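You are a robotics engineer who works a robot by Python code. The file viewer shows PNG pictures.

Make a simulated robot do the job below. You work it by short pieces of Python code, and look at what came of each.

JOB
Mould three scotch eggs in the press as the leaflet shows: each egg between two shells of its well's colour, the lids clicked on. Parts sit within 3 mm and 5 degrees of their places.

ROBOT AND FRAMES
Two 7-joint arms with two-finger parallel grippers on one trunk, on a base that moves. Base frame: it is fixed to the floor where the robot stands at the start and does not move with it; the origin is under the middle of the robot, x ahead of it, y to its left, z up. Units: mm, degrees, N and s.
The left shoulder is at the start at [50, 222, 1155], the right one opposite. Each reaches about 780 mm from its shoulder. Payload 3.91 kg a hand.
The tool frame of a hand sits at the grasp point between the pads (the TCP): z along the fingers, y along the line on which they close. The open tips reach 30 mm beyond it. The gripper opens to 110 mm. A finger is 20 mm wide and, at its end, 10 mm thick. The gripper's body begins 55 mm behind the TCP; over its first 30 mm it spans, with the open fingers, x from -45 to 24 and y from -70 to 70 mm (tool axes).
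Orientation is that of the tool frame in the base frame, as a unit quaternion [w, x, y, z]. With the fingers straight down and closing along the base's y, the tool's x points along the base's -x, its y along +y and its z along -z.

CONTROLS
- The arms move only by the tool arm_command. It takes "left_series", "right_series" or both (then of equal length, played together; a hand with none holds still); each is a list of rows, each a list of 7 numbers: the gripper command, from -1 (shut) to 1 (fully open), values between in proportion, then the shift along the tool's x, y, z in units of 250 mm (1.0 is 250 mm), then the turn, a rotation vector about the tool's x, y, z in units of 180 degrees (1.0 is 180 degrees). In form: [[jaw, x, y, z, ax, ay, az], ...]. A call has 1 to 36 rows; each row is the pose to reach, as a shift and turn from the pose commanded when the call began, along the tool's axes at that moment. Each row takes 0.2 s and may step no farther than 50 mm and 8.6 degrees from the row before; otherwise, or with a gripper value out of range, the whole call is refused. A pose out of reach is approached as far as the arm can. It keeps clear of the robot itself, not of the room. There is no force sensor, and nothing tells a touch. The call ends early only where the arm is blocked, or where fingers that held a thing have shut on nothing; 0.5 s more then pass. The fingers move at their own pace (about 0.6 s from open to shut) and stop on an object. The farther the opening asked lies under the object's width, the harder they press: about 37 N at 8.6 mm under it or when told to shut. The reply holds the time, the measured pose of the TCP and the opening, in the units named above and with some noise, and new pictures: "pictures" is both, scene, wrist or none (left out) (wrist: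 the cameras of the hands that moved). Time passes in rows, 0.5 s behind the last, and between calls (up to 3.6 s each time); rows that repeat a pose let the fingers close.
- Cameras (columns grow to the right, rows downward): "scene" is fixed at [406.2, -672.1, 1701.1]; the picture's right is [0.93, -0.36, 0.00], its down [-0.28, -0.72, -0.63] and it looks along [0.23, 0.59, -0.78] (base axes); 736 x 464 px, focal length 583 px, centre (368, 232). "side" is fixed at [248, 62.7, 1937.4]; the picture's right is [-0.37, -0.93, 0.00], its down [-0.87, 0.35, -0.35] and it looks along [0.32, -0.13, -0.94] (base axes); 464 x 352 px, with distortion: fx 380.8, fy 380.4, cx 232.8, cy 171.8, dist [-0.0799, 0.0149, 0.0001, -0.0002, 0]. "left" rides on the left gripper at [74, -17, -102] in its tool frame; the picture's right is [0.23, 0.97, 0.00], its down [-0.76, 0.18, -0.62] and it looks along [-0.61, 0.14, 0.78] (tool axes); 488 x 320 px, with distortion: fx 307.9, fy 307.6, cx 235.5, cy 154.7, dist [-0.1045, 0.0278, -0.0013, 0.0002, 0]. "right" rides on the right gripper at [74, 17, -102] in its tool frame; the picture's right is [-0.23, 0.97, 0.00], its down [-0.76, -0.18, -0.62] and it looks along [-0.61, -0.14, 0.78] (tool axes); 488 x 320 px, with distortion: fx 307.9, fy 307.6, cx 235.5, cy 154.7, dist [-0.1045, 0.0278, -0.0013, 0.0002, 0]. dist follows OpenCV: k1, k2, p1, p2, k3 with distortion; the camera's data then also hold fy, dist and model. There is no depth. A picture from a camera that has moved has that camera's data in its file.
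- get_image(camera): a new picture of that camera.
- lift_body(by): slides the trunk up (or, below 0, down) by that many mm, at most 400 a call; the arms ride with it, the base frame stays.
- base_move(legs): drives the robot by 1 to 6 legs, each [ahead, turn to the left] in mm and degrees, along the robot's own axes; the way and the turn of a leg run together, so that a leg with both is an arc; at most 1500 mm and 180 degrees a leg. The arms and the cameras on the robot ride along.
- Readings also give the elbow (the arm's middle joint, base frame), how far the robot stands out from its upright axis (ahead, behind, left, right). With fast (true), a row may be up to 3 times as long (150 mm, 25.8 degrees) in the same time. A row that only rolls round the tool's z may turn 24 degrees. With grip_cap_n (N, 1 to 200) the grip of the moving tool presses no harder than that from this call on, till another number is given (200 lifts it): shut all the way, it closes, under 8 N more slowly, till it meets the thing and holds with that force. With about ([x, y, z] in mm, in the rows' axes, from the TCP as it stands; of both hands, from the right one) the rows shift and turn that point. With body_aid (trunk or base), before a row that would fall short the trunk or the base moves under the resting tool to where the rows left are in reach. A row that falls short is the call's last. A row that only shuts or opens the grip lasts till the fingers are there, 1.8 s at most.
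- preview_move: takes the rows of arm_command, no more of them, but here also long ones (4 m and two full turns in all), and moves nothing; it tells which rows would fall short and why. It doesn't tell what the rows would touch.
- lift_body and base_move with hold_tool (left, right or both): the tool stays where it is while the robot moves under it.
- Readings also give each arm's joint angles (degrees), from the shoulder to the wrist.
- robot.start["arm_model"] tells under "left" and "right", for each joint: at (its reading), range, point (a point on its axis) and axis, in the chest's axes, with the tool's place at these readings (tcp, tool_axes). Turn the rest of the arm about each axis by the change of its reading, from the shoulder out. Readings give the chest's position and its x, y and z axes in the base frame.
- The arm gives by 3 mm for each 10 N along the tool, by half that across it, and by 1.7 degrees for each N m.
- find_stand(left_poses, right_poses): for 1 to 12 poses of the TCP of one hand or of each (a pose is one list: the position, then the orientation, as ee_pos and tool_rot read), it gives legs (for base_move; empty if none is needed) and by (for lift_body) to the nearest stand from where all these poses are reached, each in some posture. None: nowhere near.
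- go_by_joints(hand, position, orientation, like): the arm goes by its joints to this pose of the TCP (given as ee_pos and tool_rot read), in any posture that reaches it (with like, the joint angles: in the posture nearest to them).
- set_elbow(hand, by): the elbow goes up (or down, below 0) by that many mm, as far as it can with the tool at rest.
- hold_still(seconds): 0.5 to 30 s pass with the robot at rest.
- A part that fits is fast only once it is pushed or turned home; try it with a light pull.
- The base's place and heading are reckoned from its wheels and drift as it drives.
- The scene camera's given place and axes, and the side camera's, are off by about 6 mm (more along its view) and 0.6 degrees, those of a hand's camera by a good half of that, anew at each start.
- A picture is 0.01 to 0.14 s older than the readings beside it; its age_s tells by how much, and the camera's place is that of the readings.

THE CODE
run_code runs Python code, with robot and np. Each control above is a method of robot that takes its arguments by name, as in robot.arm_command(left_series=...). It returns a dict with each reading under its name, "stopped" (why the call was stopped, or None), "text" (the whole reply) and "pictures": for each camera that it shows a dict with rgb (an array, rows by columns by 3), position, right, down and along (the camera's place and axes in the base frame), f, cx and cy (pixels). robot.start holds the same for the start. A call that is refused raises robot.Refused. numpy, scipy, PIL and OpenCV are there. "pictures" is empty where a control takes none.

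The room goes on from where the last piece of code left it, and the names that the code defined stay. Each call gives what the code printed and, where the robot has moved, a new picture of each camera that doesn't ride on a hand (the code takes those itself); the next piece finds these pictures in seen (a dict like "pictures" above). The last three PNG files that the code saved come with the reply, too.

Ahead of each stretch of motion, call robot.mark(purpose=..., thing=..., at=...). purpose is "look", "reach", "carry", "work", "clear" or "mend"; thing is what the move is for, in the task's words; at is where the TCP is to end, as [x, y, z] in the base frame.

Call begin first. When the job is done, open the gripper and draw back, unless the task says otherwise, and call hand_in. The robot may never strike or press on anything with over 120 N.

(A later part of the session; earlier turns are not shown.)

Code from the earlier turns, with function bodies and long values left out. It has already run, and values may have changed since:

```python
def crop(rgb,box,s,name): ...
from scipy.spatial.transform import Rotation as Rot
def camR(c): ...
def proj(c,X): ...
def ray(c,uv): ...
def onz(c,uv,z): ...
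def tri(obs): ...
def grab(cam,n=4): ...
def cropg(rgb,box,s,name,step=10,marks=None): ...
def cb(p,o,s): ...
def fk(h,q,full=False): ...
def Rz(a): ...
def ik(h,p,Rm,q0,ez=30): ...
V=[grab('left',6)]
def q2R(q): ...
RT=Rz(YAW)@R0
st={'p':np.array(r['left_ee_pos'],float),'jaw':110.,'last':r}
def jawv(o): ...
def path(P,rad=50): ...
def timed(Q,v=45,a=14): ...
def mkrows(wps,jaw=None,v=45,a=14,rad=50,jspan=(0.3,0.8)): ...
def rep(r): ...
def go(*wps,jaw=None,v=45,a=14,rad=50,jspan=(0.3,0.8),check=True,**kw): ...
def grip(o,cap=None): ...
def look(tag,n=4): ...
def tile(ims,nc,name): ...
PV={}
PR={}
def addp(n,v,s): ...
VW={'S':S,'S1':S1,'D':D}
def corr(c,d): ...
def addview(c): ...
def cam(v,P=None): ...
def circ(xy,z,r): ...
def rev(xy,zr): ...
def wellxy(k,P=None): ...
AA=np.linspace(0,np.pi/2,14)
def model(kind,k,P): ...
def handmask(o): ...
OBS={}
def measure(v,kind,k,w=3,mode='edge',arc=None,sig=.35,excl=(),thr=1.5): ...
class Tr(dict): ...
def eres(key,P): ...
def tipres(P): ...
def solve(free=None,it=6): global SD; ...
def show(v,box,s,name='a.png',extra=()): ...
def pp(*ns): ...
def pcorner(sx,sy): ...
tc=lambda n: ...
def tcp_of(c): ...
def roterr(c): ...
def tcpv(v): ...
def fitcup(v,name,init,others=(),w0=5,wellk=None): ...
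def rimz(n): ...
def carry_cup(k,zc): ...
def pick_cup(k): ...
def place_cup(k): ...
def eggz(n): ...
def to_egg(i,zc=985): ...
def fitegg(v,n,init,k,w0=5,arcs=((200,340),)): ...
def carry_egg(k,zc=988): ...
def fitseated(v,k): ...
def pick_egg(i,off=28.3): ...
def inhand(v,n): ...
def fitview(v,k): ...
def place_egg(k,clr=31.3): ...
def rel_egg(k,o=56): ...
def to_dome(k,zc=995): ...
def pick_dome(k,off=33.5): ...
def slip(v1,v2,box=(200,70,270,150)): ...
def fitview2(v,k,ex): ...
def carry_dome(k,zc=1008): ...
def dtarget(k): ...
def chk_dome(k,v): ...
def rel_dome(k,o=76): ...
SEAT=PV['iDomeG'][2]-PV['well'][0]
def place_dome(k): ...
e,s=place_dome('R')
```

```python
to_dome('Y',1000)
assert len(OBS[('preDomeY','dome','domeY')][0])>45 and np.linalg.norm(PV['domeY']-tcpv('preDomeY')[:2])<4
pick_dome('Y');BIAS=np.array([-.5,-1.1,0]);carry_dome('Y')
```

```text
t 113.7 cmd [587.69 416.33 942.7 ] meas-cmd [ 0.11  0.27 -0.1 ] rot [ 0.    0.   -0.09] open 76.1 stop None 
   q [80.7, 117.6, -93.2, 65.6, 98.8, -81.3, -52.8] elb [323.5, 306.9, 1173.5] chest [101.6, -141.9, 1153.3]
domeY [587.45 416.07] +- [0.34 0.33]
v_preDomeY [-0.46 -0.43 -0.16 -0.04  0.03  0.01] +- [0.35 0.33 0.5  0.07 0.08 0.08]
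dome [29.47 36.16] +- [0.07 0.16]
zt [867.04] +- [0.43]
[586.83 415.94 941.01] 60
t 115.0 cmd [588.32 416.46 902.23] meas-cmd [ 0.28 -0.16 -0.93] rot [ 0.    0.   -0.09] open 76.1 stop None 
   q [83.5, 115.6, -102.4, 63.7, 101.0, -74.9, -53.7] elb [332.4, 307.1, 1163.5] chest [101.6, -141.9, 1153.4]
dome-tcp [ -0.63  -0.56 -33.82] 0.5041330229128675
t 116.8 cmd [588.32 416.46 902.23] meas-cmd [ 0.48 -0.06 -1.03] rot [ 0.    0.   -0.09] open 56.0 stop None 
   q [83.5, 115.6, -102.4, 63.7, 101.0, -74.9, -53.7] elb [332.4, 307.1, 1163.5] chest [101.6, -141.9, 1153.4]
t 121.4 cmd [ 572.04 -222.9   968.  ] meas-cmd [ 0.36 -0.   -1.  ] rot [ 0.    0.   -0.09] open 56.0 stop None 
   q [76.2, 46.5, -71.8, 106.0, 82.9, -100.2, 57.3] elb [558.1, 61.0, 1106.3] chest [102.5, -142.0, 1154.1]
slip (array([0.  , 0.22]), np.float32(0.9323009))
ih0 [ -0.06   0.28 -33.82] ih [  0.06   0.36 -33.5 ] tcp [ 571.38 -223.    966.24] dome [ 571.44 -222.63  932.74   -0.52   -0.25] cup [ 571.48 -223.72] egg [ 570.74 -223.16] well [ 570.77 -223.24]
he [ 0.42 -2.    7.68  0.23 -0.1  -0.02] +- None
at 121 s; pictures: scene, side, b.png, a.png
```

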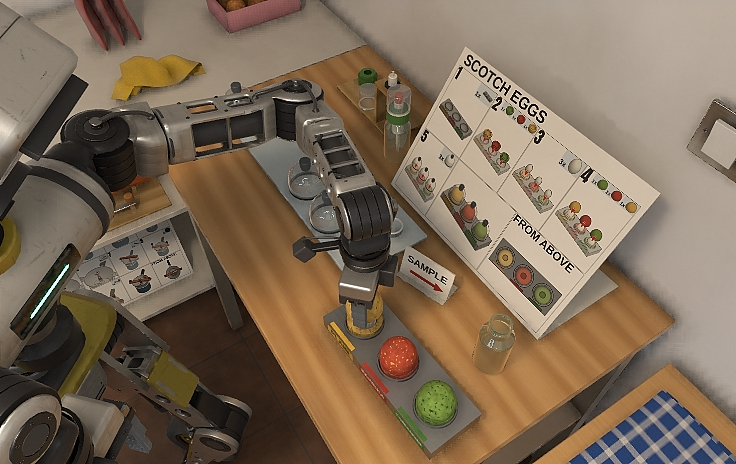

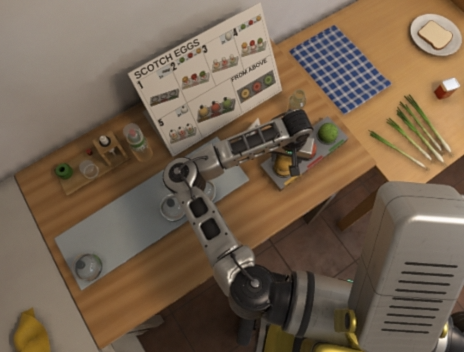

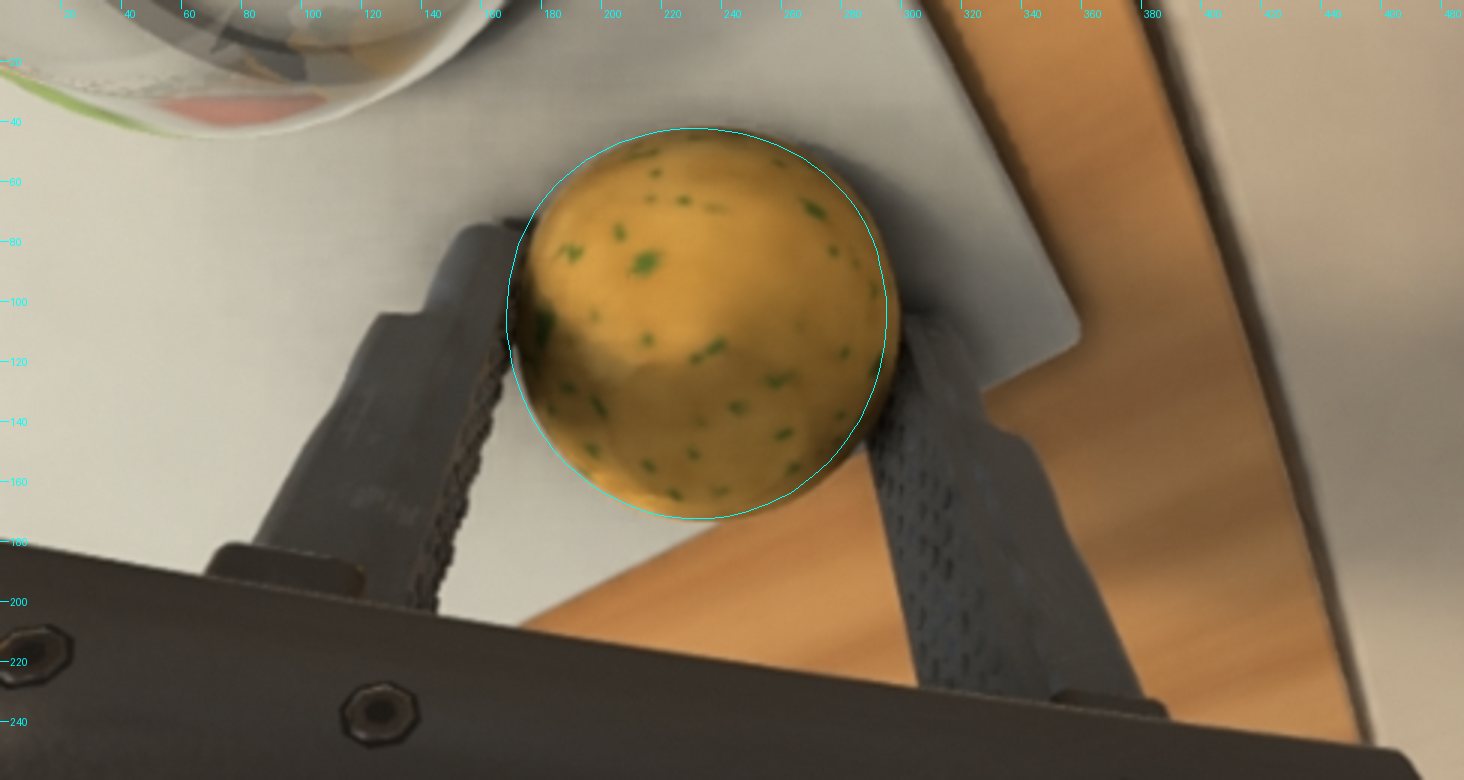

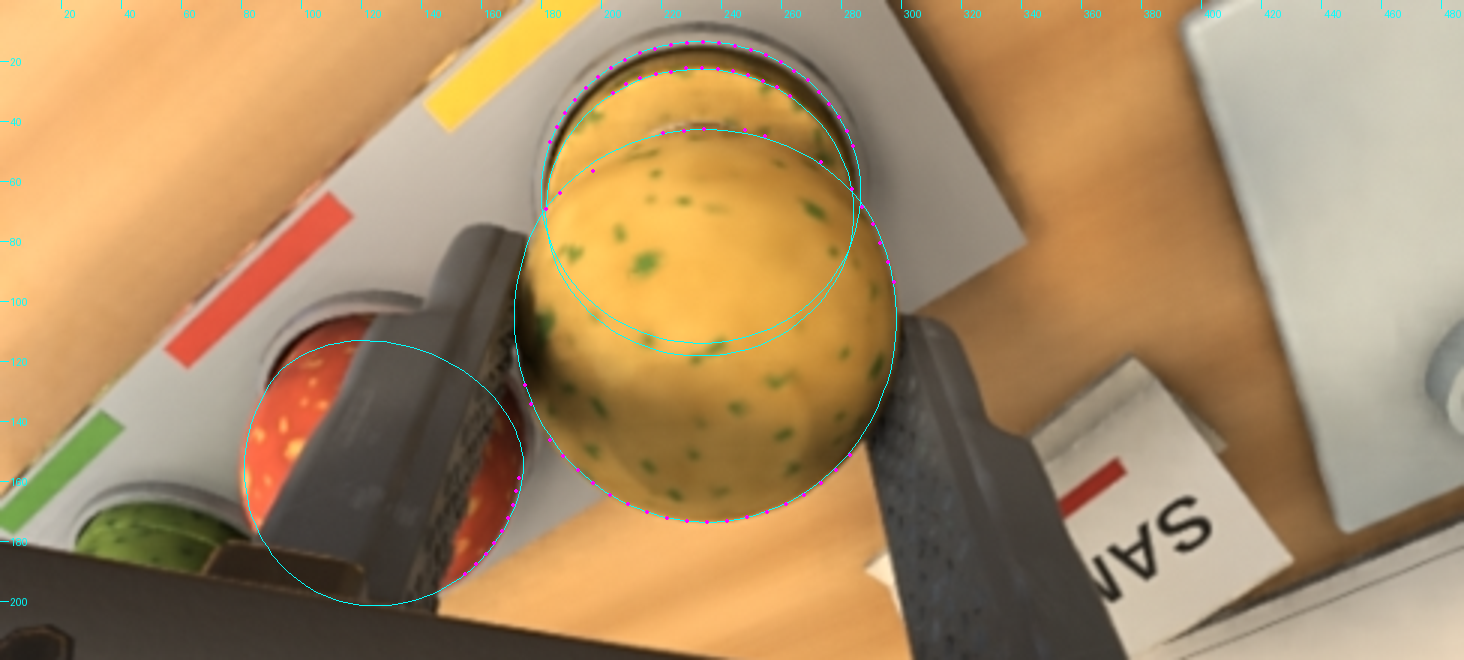

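```python
e,s=place_dome('Y');print(PV['iDomeY'][2]-PV['well'][0])
if np.linalg.norm(e[:2])<1.2 and PV['iDomeY'][2]-PV['well'][0]<SEAT+2 and np.linalg.norm(s)<2: rel_dome('Y')
pp('lid','knob1','knob2','knob3','pbox','well')
tile([cropg(VW['preCupG']['rgb'],(290,0,488,90),4,'c.png'),cropg(VW['preEgg3']['rgb'],(340,130,470,230),6,'c.png'),cropg(VW['S5']['rgb'],(280,150,360,240),7,'c.png'),cropg(VW['atCupR']['rgb'],(0,110,200,220),4,'c.png')],2,'c.png')
```

```text
t 122.7 cmd [ 571.6  -223.64  936.67] meas-cmd [ 0.8  -0.16 -0.77] rot [ 0.    0.   -0.09] open 56.0 stop None 
   q [72.9, 46.4, -73.4, 105.5, 79.6, -96.9, 56.8] elb [557.8, 61.4, 1095.5] chest [102.5, -142.0, 1154.1]
tcp [ 571.53 -224.26  935.18] err [-0.6   0.52 -3.3 ] slip (array([0.11, 0.  ]), np.float32(0.9903628))
10.310654819830688
t 123.3 cmd [ 571.6  -223.64  936.67] meas-cmd [ 0.8  -0.16 -0.87] rot [ 0.    0.   -0.09] open 76.5 stop None 
   q [72.9, 46.4, -73.4, 105.5, 79.6, -96.9, 56.8] elb [557.8, 61.4, 1095.5] chest [102.4, -142.0, 1154.1]
slip (array([-0.22, -0.78]), np.float32(0.9748859)) tcp [ 571.51 -224.27  935.16] dome [ 571.59 -223.79  901.3     0.01   -0.92] rim 898.3837708998566 well [ 570.77 -223.24]
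lid [35.   10.52 68.09 12.92] +- None
knob1 [500.57 396.68] +- None
knob2 [574.82 118.94] +- None
knob3 [590.07  23.54] +- None
pbox [886.    47.86 135.6 ] +- None
well [891.37  30.82] +- None
at 123 s; pictures: scene, side, a.png, b.png, c.png
```

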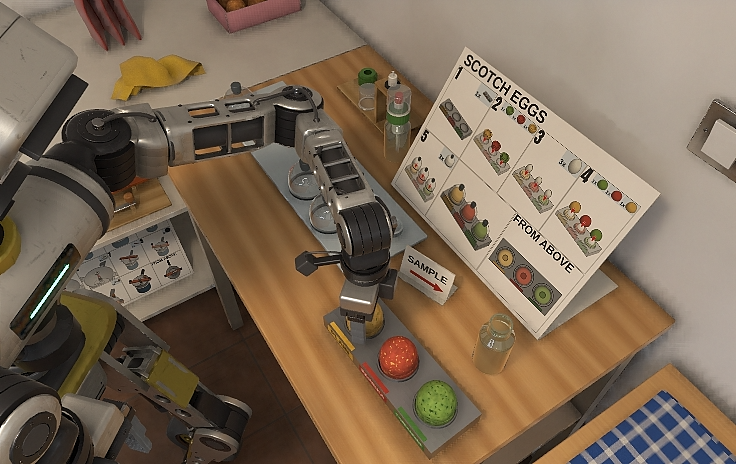

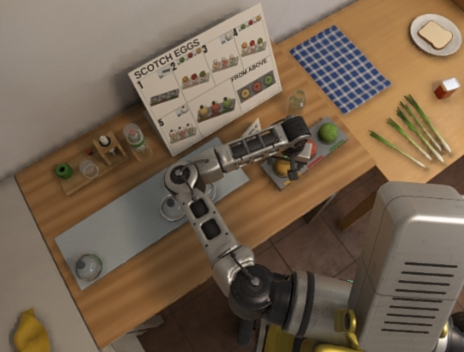

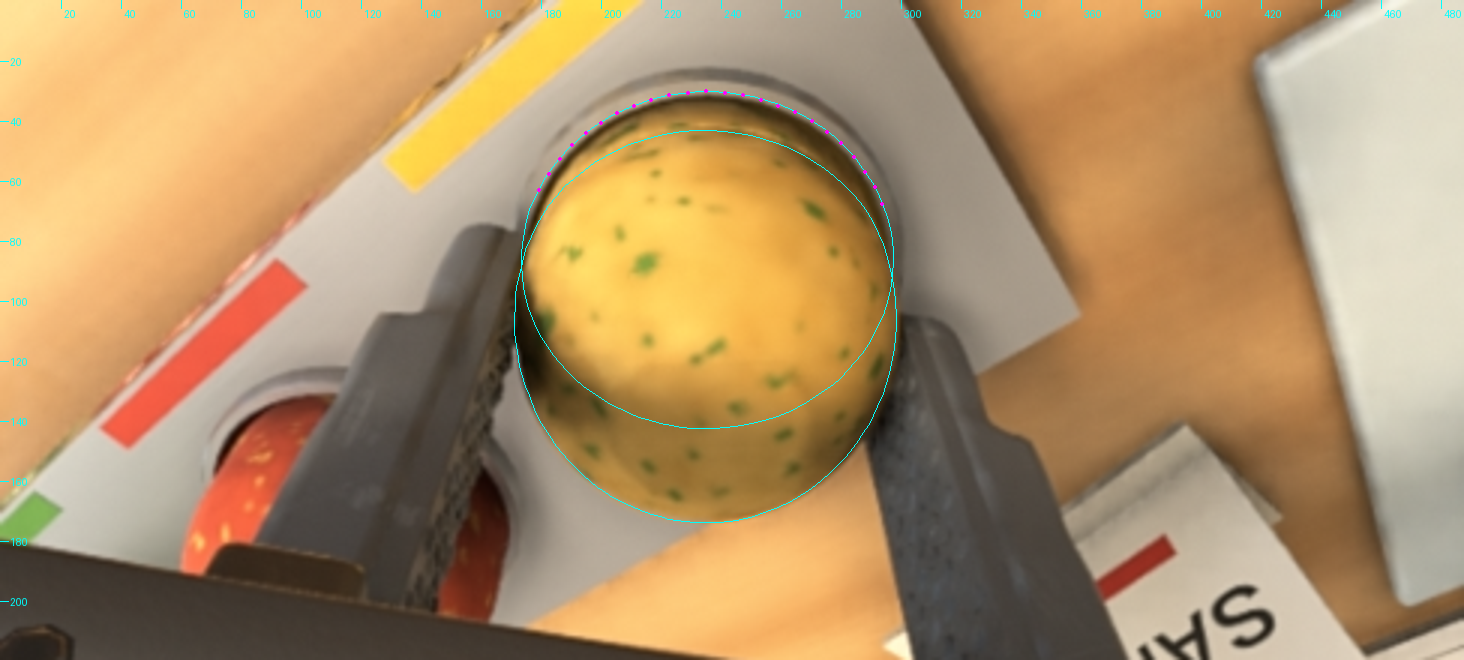

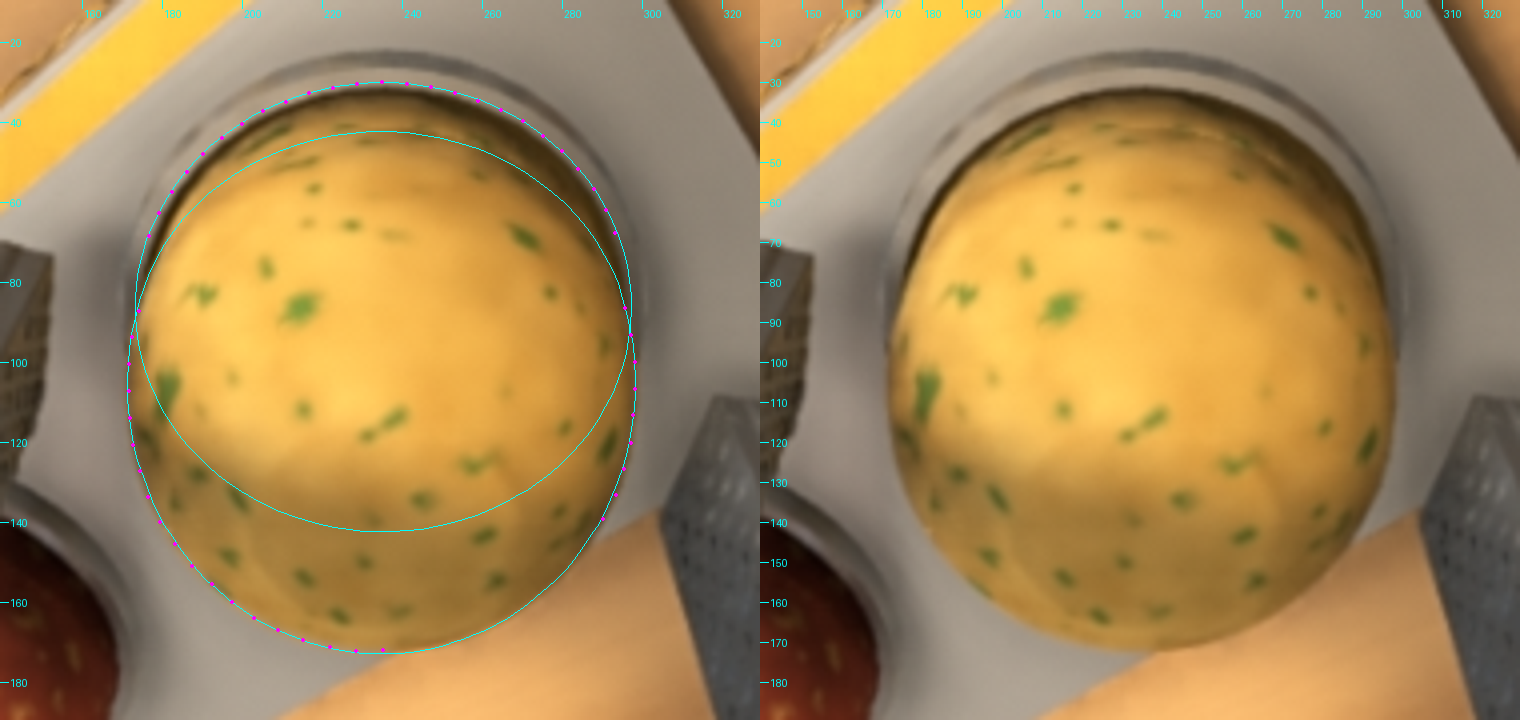

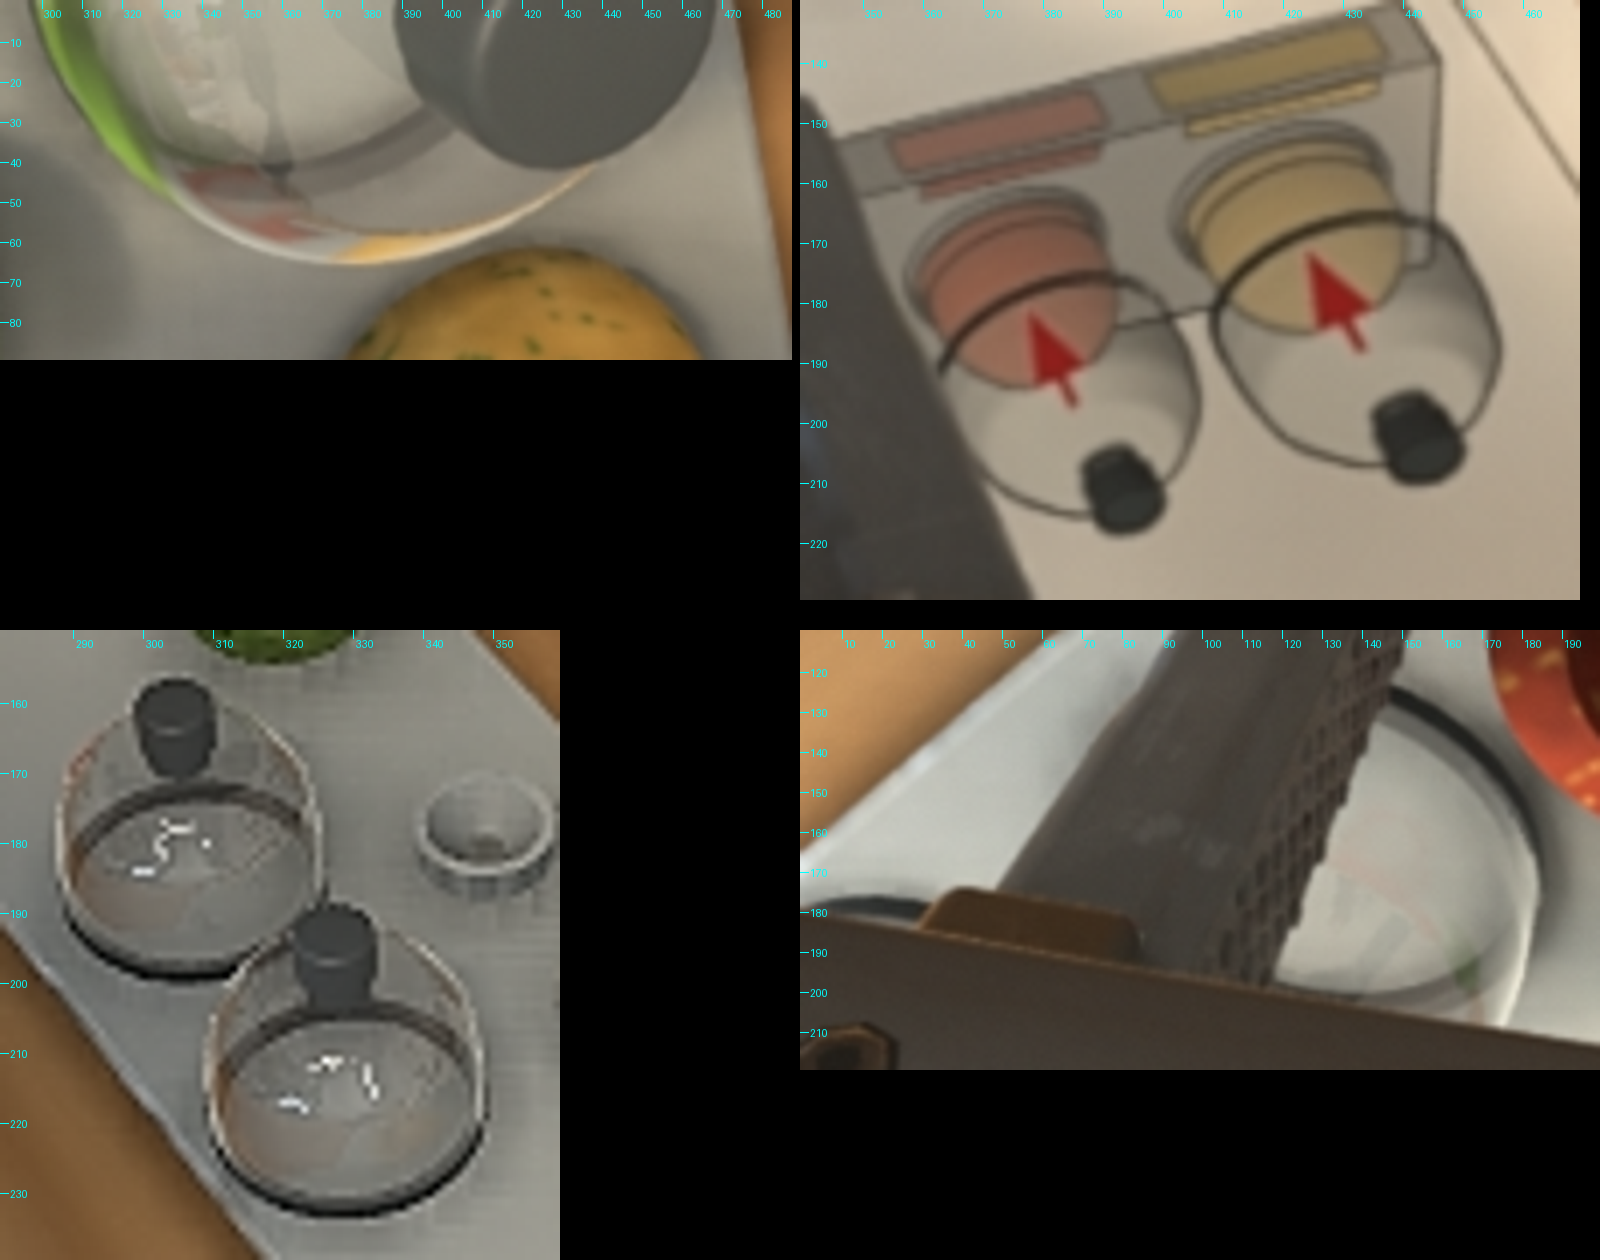

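```python
def to_lid(i,zc=1003):
    n='knob'+i;xy=PV[n];B=np.array([-.4,-.7,-.7])
    robot.mark(purpose='reach',thing='lid',at=[float(xy[0]),float(xy[1]),955])
    p0=st['p'].copy()
    go(np.r_[p0[:2],zc],np.r_[xy,zc]-B,np.r_[xy,978]-B,jaw=46,v=47,a=14,rad=[(28,60),(70,24)],jspan=(.4,.8))
    v='preLid'+i;c=look(v);addview(c)
    show(v,(100,0,400,220),4.5,'a.png',extra=[('knob',n),('knobtop',n),('lidbase',n)])
to_lid('3')
cropg(V[-1]['rgb'],(100,0,400,220),4.5,'b.png')
```

```text
t 125.8 cmd [590.47  24.24 978.7 ] meas-cmd [-0.37 -0.64 -0.6 ] rot [ 0.03  0.11 -0.09] open 52.1 stop None 
   q [69.0, 95.5, -67.4, 121.2, 92.7, -90.5, 25.9] elb [430.3, 264.5, 1165.7] chest [102.6, -140.8, 1155.4]
at 126 s; pictures: scene, side, a.png, b.png
```

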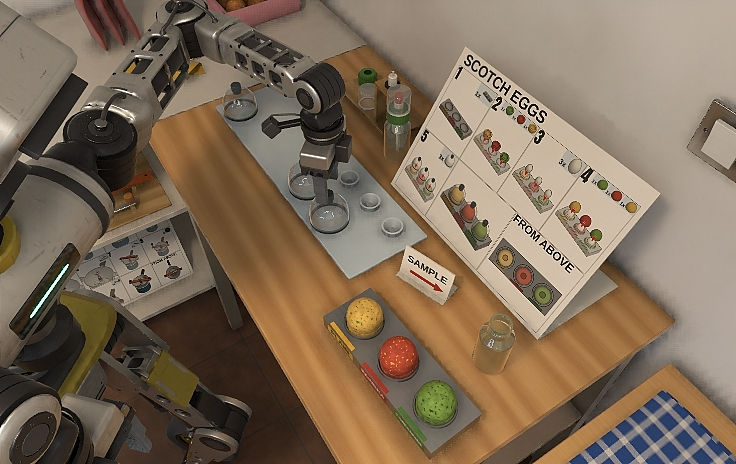

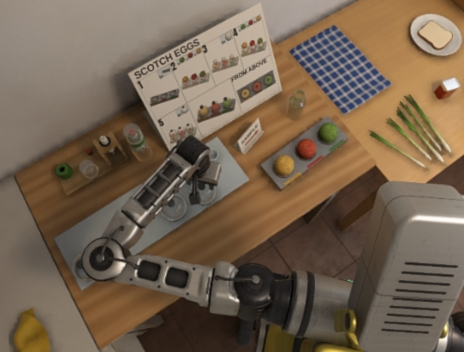

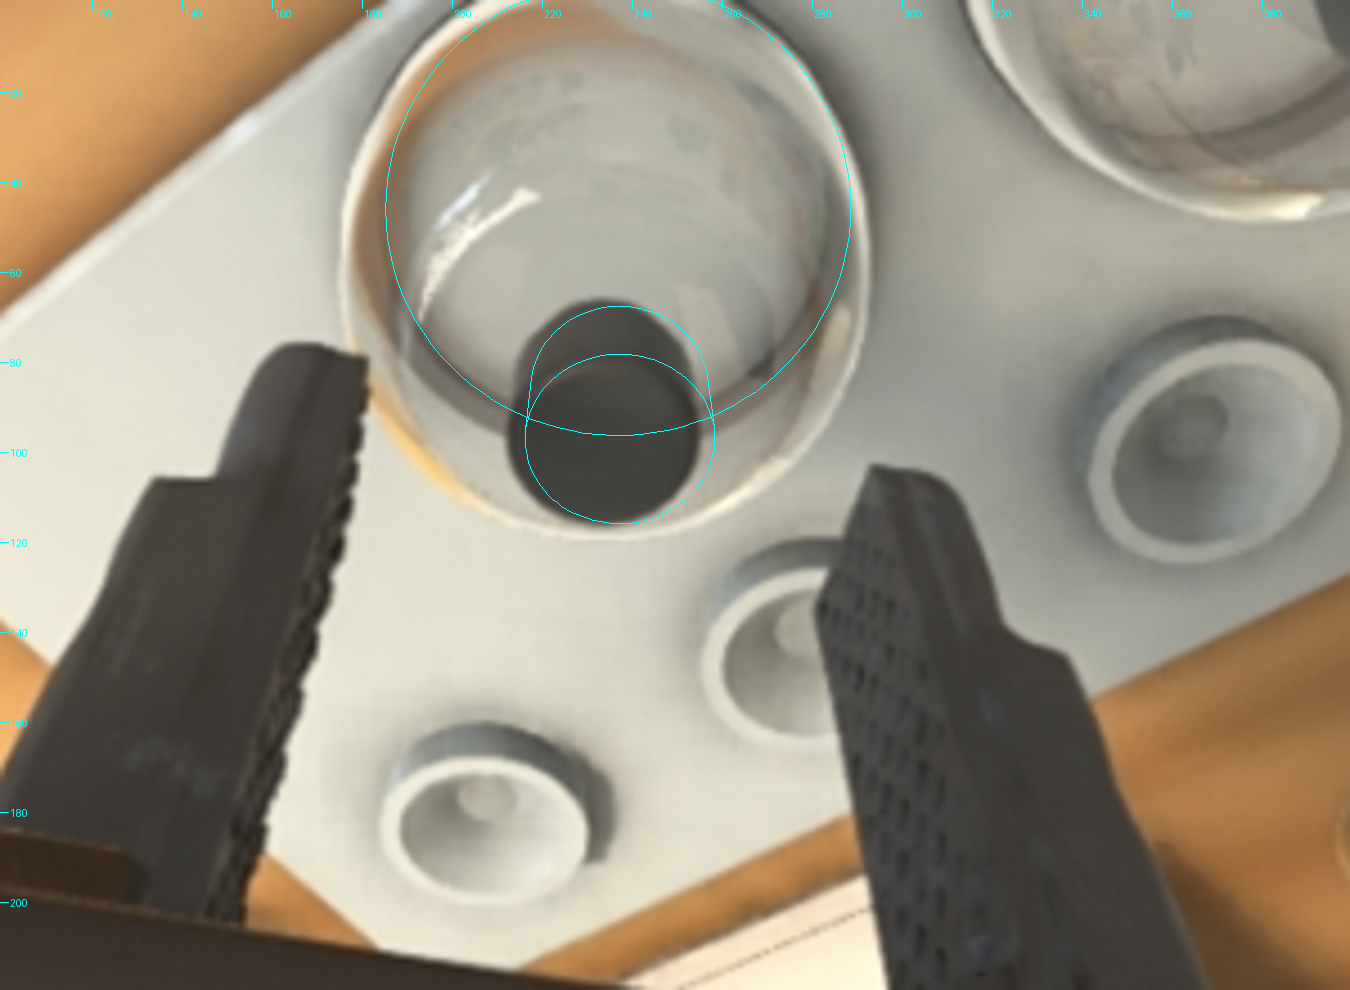

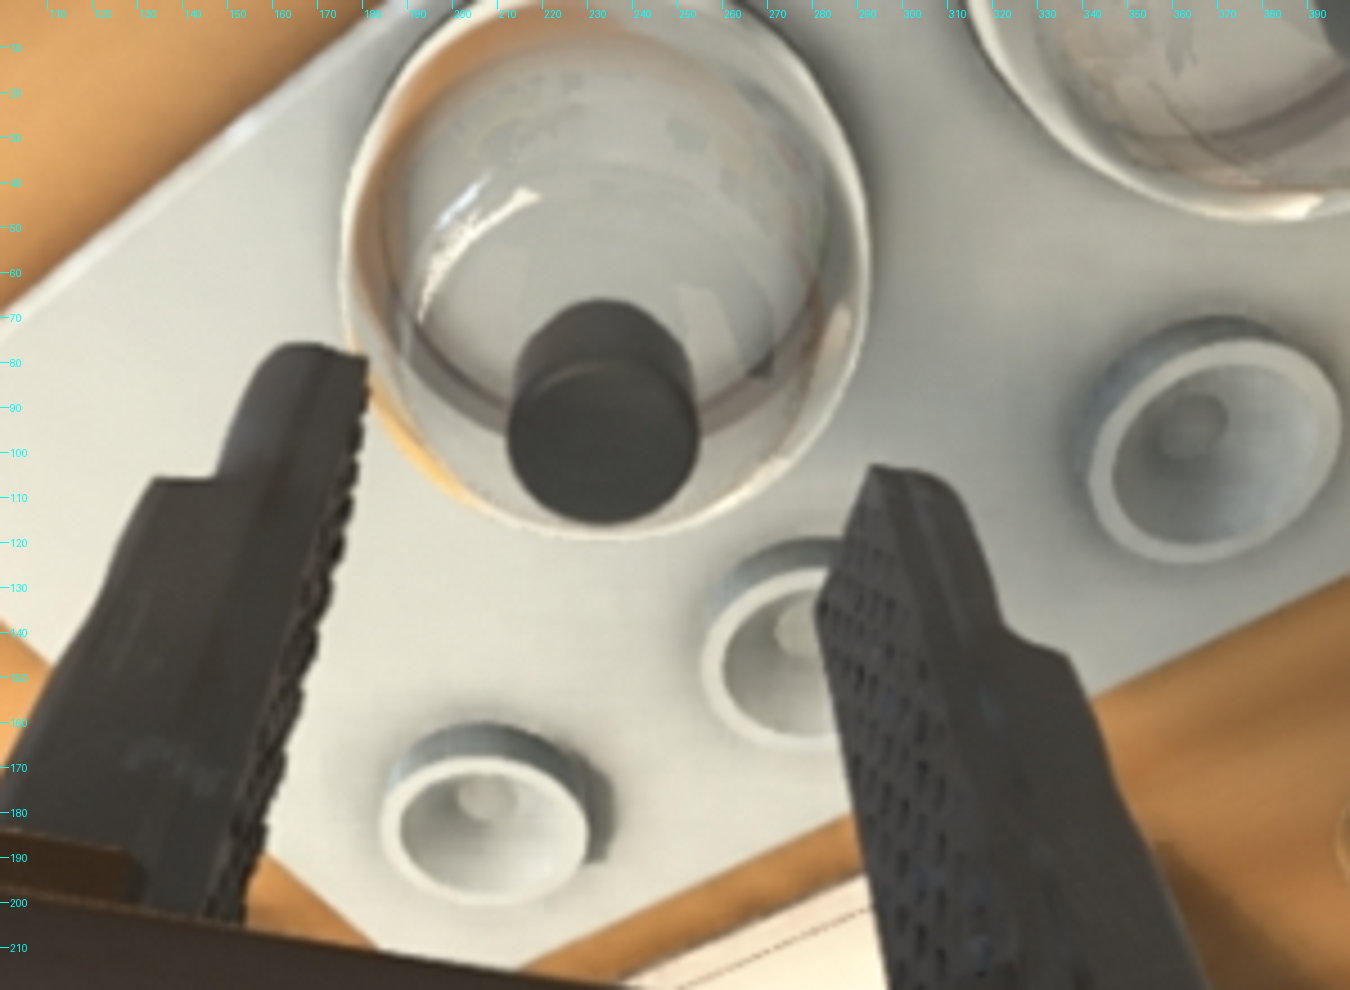

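```python
model0=model
addp('lid2',[8,53,15],np.array([1.5,3,6]));PV['lid'][:]=[37.3,10.5,68,10];PR['lid']=(PV['lid'].copy(),np.array([2,2,6,4.]))
def model(kind,k,P):
    if kind not in('knob','lidout'): return model0(kind,k,P)
    p=P[k];z0=p[2] if len(p)>2 else P['zt'][0];a=P['lid'];b=P['lid2']
    if kind=='knob': X=rev(p,[(z0+a[2],a[1]-1),(z0+a[2]-1,a[1]),(z0+a[2]-a[3],a[1]),(z0+b[1]-1,b[0])])
    else: X=rev(p,[(z0,a[0])]+[(z0+b[2]+(b[1]-b[2])*np.sin(t),a[0]*np.cos(t)) for t in AA])
    if len(p)>3:
        o=np.array([p[0],p[1],z0]);X=(X-o)@Rot.from_rotvec([p[3],p[4],0],degrees=True).as_matrix().T+o
    return X
for w_ in(5,2):
    measure('preLid3','knob','knob3',w_,'up',thr=4);solve(['knob3','v_preLid3'],3)
for w_ in(3,2):
    measure('preLid3','knob','knob3',2,'up',thr=4)
    measure('preLid3','lidout','knob3',w_,'down',arc=(340,200),sig=.6,thr=3)
    measure('preLid3','lidbase','knob3',w_,'up',arc=(45,135),excl=[('knob','knob3')],sig=.6)
    for v in('preDomeG','atDomeG'): measure(v,'lidbase','knob2',w_+1,'up',arc=(280,5),thr=4)
    for v in('preCupR','atCupR'): measure(v,'lidbase','knob2',w_+1,'up',arc=(270,350),thr=4)
    measure('start','lidbase','knob3',w_,'up',arc=(170,270),thr=4)
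    for i in'123':
        measure('S5','lidbase','knob'+i,2,'up',arc=(20,160),thr=4,excl=[('knob','knob3')] if i=='2' else []);measure('S5','knob','knob'+i,1.5,'up',arc=(120,60));OBS.pop(('S','knob','knob'+i),None)
    solve(['lid','lid2','knob1','knob2','knob3','v_preLid3'],3)
pp('lid','lid2','knob1','knob2','knob3','v_preLid3');print(tcpv('preLid3'),PV['zt'])
tile([show('preLid3',(150,0,320,140),4.5),show('S5',(280,150,360,240),7,extra=[('lidout','knob3'),('lidout','knob2')]),show('preDomeG',(0,0,150,150),4,extra=[('lidout','knob2')]),show('preCupG',(290,0,488,90),4,extra=[('lidout','knob1'),('knob','knob1'),('lidbase','knob1')])],2,'a.png')
```

```text
lid [38.98 10.61 69.27  9.53] +- [0.16 0.13 0.29 3.82]
lid2 [10.59 55.61 14.18] +- [0.16 0.48 1.09]
knob1 [500.59 396.52] +- [0.19 0.32]
knob2 [574.41 119.16] +- [0.1  0.17]
knob3 [589.67  22.83] +- [0.17 0.21]
v_preLid3 [ 0.95  0.07 -0.49 -0.04 -0.04 -0.  ] +- [0.28 0.29 0.57 0.07 0.07 0.08]
[588.73  23.53 978.07] [867.04]
at 126 s; pictures: a.png
```

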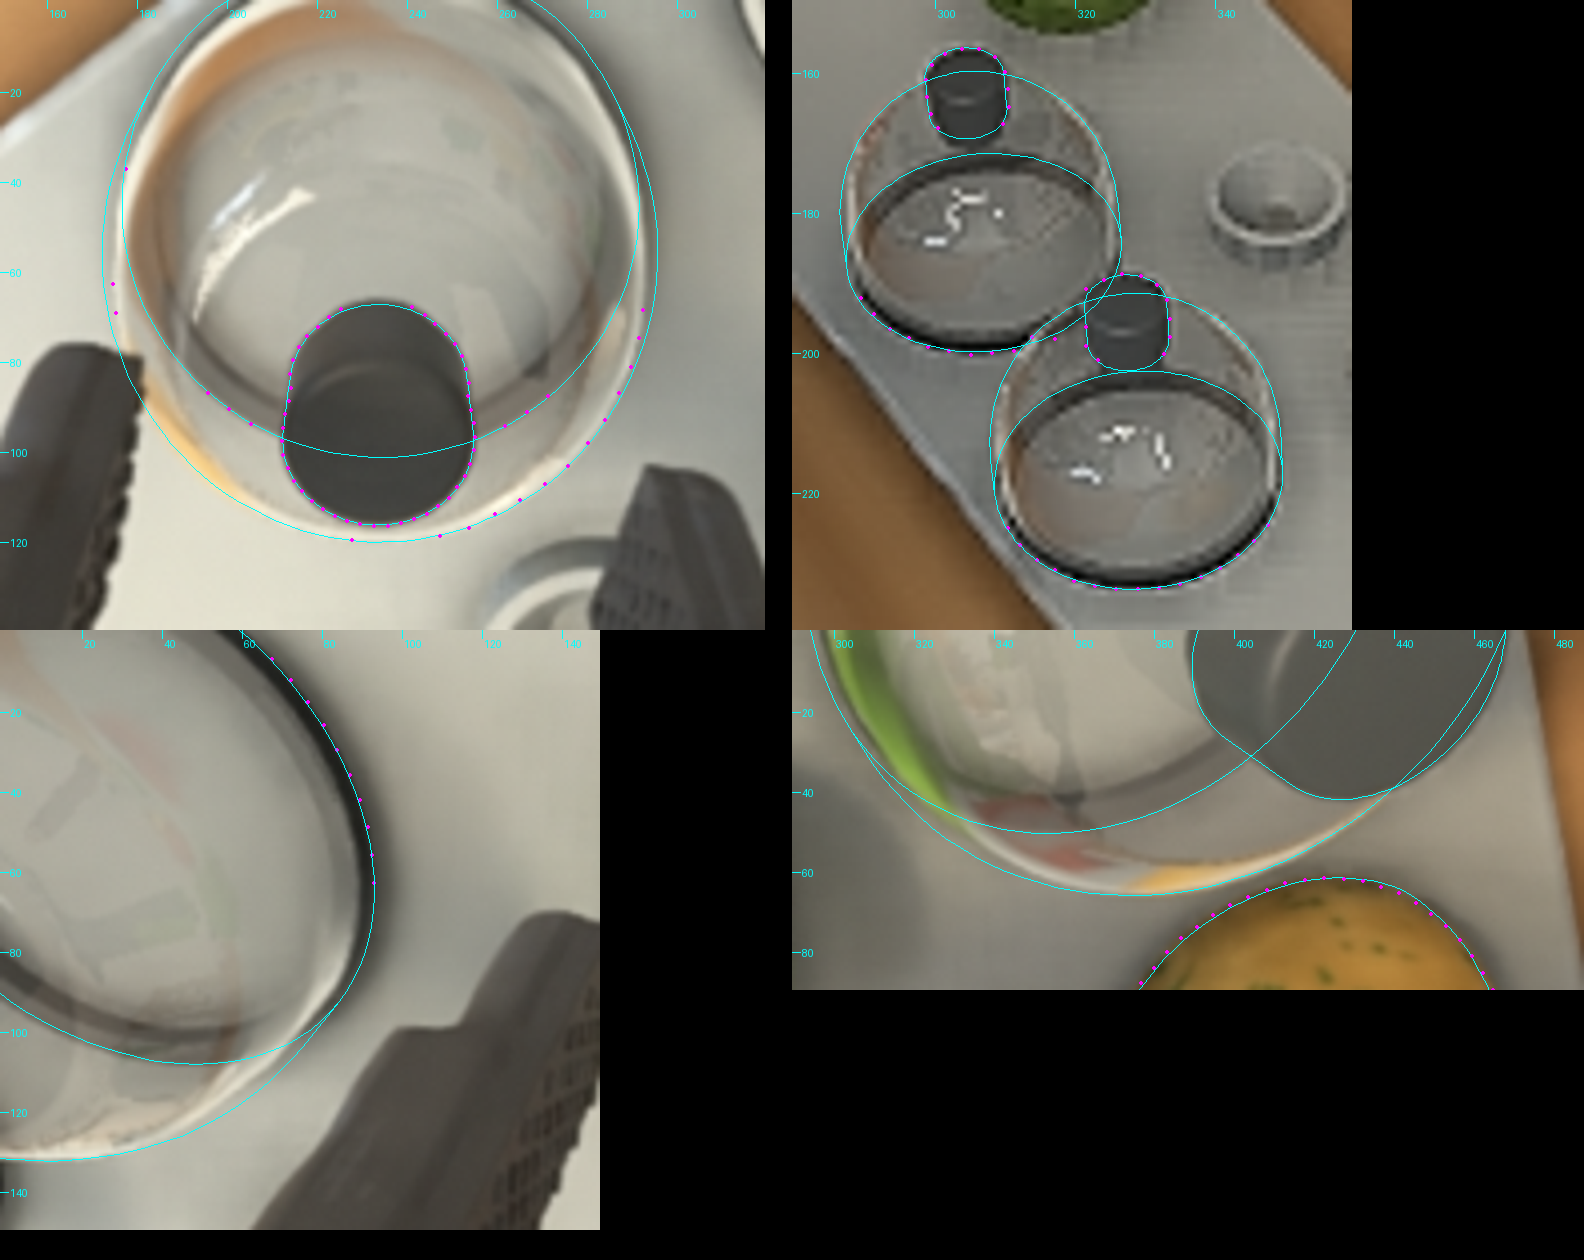

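```python
# straight edges of the press top and its colour strips, as further landmarks
model1=model;eres0=eres
addp('lab',[-43.5,3.5,30],np.array([3,2,4.]))
def rect(P,cx,cy,hx,hy):
    x,y,a,d=P['press'];t=np.linspace(-1,1,60);o=np.ones(60)
    Q=np.vstack([np.c_[t,o],np.c_[t,-o],np.c_[o,t],np.c_[-o,t]])*[hx,hy]+[cx,cy]
    return np.c_[Q,np.zeros(len(Q))]@Rz(a).T+[x,y,P['pbox'][0]]
def model(kind,k,P):
    if kind=='lab': a=P['lab'];return rect(P,a[0],{'Y':1,'R':0,'G':-1}[k]*P['press'][3],a[1],a[2])
    return model1(kind,k,P)
def eres(key,P):
    if key[1]!='lab': return eres0(key,P)
    v,kind,k=key;E,N,sig=OBS[key];U=proj(cam(v,P),model(kind,k,P));i=((E[:,None]-U[None])**2).sum(2).argmin(1);return ((U[i]-E)*N).sum(1)
LV=[('start','YRG'),('hovCupY','YRG'),('hovCupR','RG'),('hovCupG','G'),('relCupY','YR'),('relDomeR','RG'),('relDomeG','G')]
for w_ in(5,3,1.5):
    for v,ks in LV:
        for k in ks: measure(v,'lab',k,w_,'chroma',thr=6,sig=.5)
    solve(['lab'],3)
solve(['lab','pbox'],3);pp('lab','pbox')
tile([show('hovCupY',(0,0,244,190),3,'c.png'),show('relDomeR',(0,0,244,190),3,'c.png')],2,'c.png')
def pick_lid(i,off=88.2):
    n='knob'+i;d=np.r_[PV[n],PV['zt'][0]+off]-tcpv('preLid'+i)
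    go(st['p']+d,v=20,a=10)
    v='atLid'+i;c=look(v,3);addview(c);measure(v,'knob',n,6,'up',thr=4)
    ok=(v,'knob',n) in OBS and len(OBS[(v,'knob',n)][0])>35
    if ok:
        solve(['v_'+v],3);measure(v,'knob',n,2,'up',thr=4);measure(v,'lidbase',n,3,'up',arc=(230,310),thr=4);solve(['v_'+v],3);e=np.r_[PV[n],PV['zt']]-tcpv(v);print('lid-tcp',e,np.median(abs(eres((v,'knob',n),PV))))
    a=show(v,(130,0,340,180),3.5,'a.png')
    if not ok or np.median(abs(eres((v,'knob',n),PV)))>1.2 or np.linalg.norm(e[:2])>3: raise RuntimeError('check')
    r=grip(0,35);assert 15<r['left_opening']<24
    v='gLid'+i;c=look(v,3);addview(c);tile([a,show(v,(130,0,340,180),3.5,'b.png')],2,'b.png')
pick_lid('3')
```

```text
lab [-43.2    3.46  29.97] +- [0.02 0.04 0.08]
pbox [886.66  47.91 135.73] +- [0.07 0.27 0.29]
t 127.0 cmd [591.41  23.54 955.87] meas-cmd [-0.01 -0.94 -0.87] rot [ 0.03  0.11 -0.09] open 46.2 stop None 
   q [66.4, 95.1, -69.6, 121.0, 90.3, -86.4, 26.1] elb [433.1, 266.2, 1161.1] chest [102.6, -140.9, 1155.4]
lid-tcp [ -0.81   0.65 -87.03] 0.25906666420462443
t 127.6 cmd [591.41  23.54 955.87] meas-cmd [-0.01 -0.94 -0.77] rot [ 0.07  0.22 -0.23] open 20.4 stop None 
   q [66.4, 95.1, -69.6, 121.0, 90.3, -86.4, 26.1] elb [433.1, 266.2, 1161.1] chest [102.6, -140.9, 1155.4]
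at 128 s; pictures: scene, side, c.png, a.png, b.png
```

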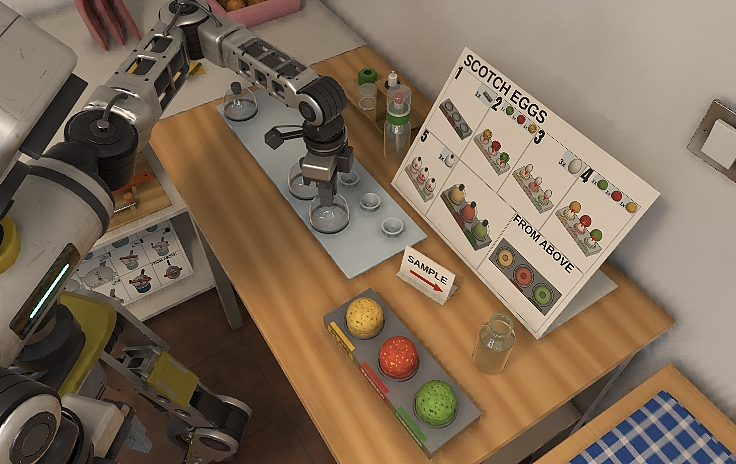

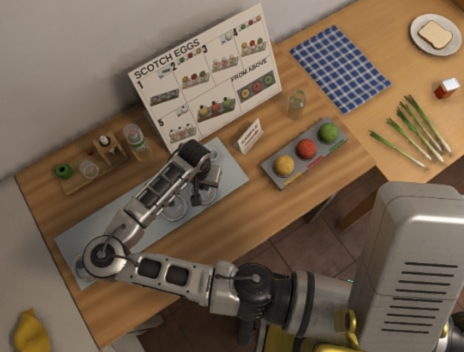

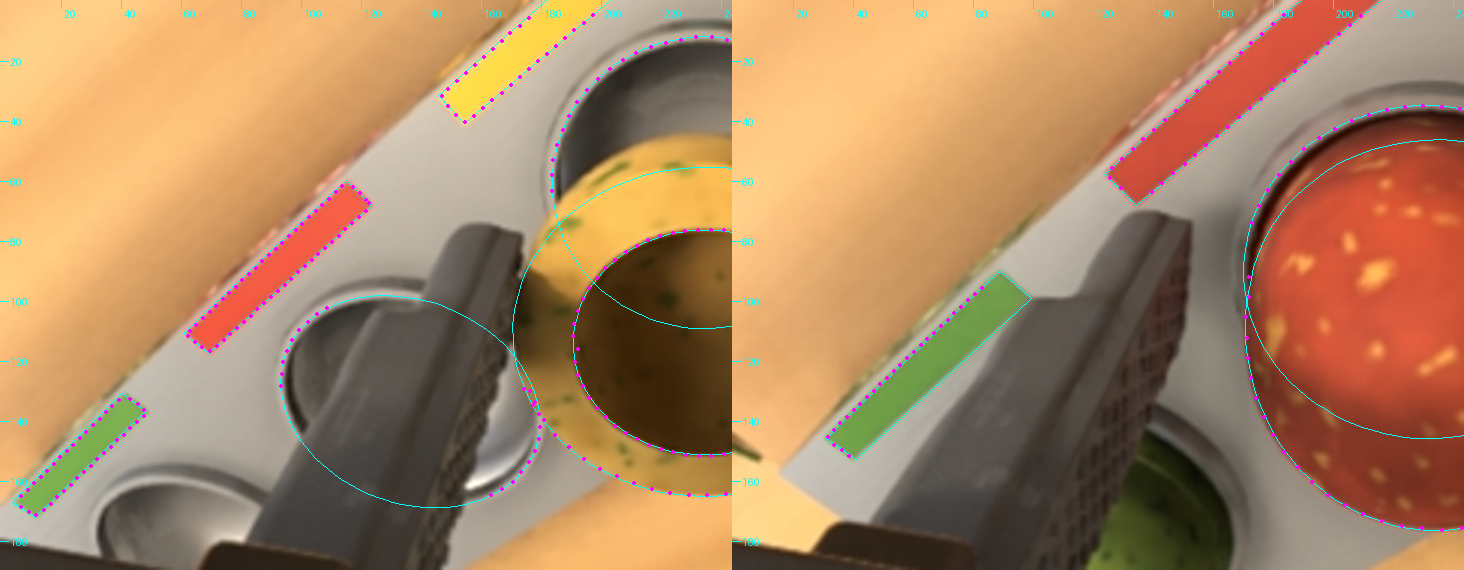

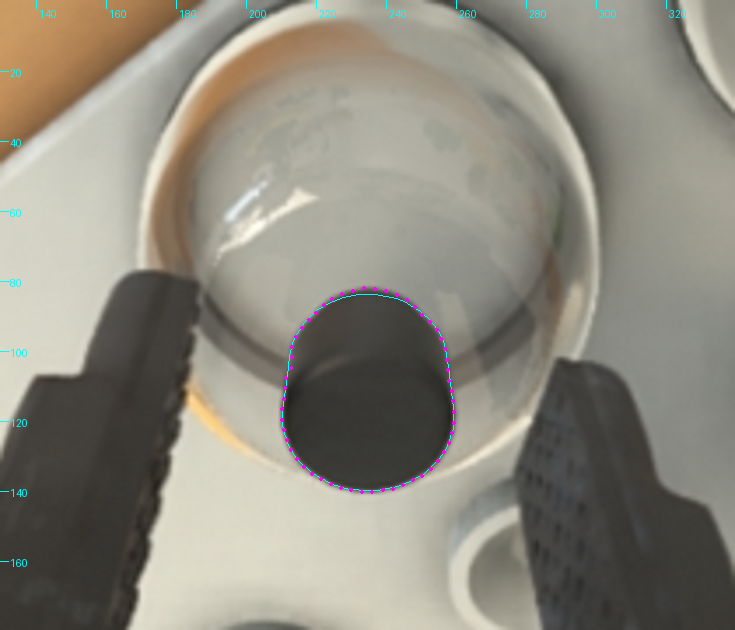

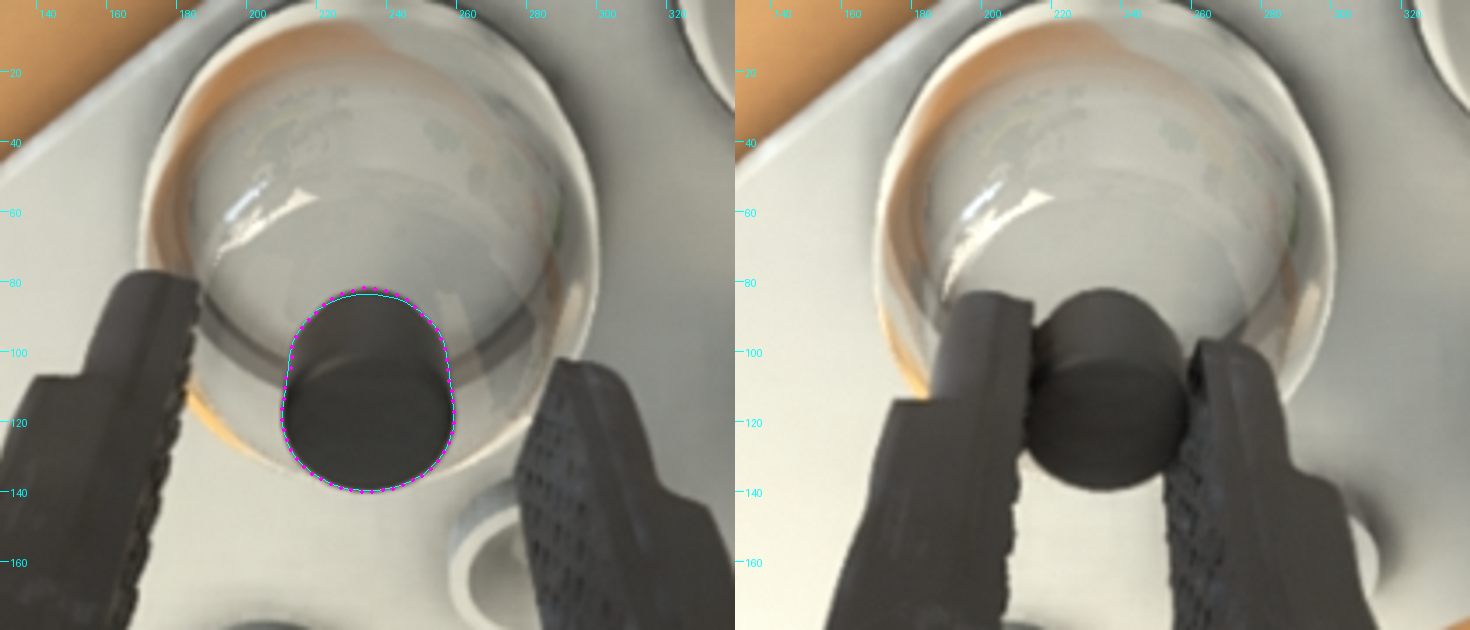

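```python
IH={}
def fitview3(v,k,i):
    n='hLid'+k;addp(n,np.r_[tcpv(v)+IH[k],0,0],np.array([3,3,3,.5,.5]))
    for w_ in(5,2):
        for k2 in'YRG':
            measure(v,'lab',k2,w_,'chroma',thr=6,sig=.5,excl=[('lidout',n)])
            if k2==k: measure(v,'dome','rDome'+k,w_,'chroma',arc=(0,180),sig=.7,excl=[('knob',n)],thr=4)
            elif 'rLid'+k2 not in PV: measure(v,'dome','rDome'+k2,w_,'chroma',arc=(0,180),sig=.7,excl=[('lidout',n)],thr=4)
        solve(['v_'+v],it=3)
    addp(n,np.r_[tcpv(v)+IH[k],0,0],np.array([3,3,3,.5,.5]))
    e=np.r_[wellxy(k),PV['pbox'][0]]-PV[n][:3]
    print(v,'tcp',tcpv(v),'+-',SD['v_'+v][:3],'err',e,'slip',slip('gLid'+i,v,(215,75,255,145)))
    return e
def showlid(v,k,name='a.png'): return show(v,(0,0,488,200),3,name,extra=[('lidbase','hLid'+k),('lidout','hLid'+k),('knob','hLid'+k),('well',k)])
def carry_lid(i,k,zc=1058):
    ih=np.r_[PV['knob'+i],PV['zt']]-tcpv('atLid'+i);ih-=RT[:,1]*(ih@RT[:,1]-.2);IH[k]=ih
    w=wellxy(k)-ih[:2];robot.mark(purpose='carry',thing='lid',at=[float(w[0]),float(w[1]),974])
    p0=st['p'].copy()
    go(np.r_[p0[:2],zc],np.r_[w,zc]-BIAS,np.r_[w,1030]-BIAS,v=45,a=11,rad=[(65,55),(70,24)])
    v='hovLid'+k;c=look(v);addview(c);e=fitview3(v,k,i);showlid(v,k);return e
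BIAS=np.array([-.6,-1.2,0]);e=carry_lid('3','G')
```

```text
t 131.2 cmd [ 620.65 -391.84 1030.  ] meas-cmd [ 0.15 -2.56 -0.5 ] rot [ 0.03  0.11 -0.23] open 20.4 stop None 
   q [94.4, 10.8, -83.5, 52.4, 89.1, -98.4, 41.6] elb [533.1, -123.3, 1175.6] chest [102.3, -142.3, 1152.8]
hovLidG tcp [ 619.97 -393.58 1029.26] +- [0.31 0.33 0.45] err [  0.08   0.54 -55.57] slip (array([0.  , 0.22]), np.float32(0.9258797))
at 131 s; pictures: scene, side, a.png
```

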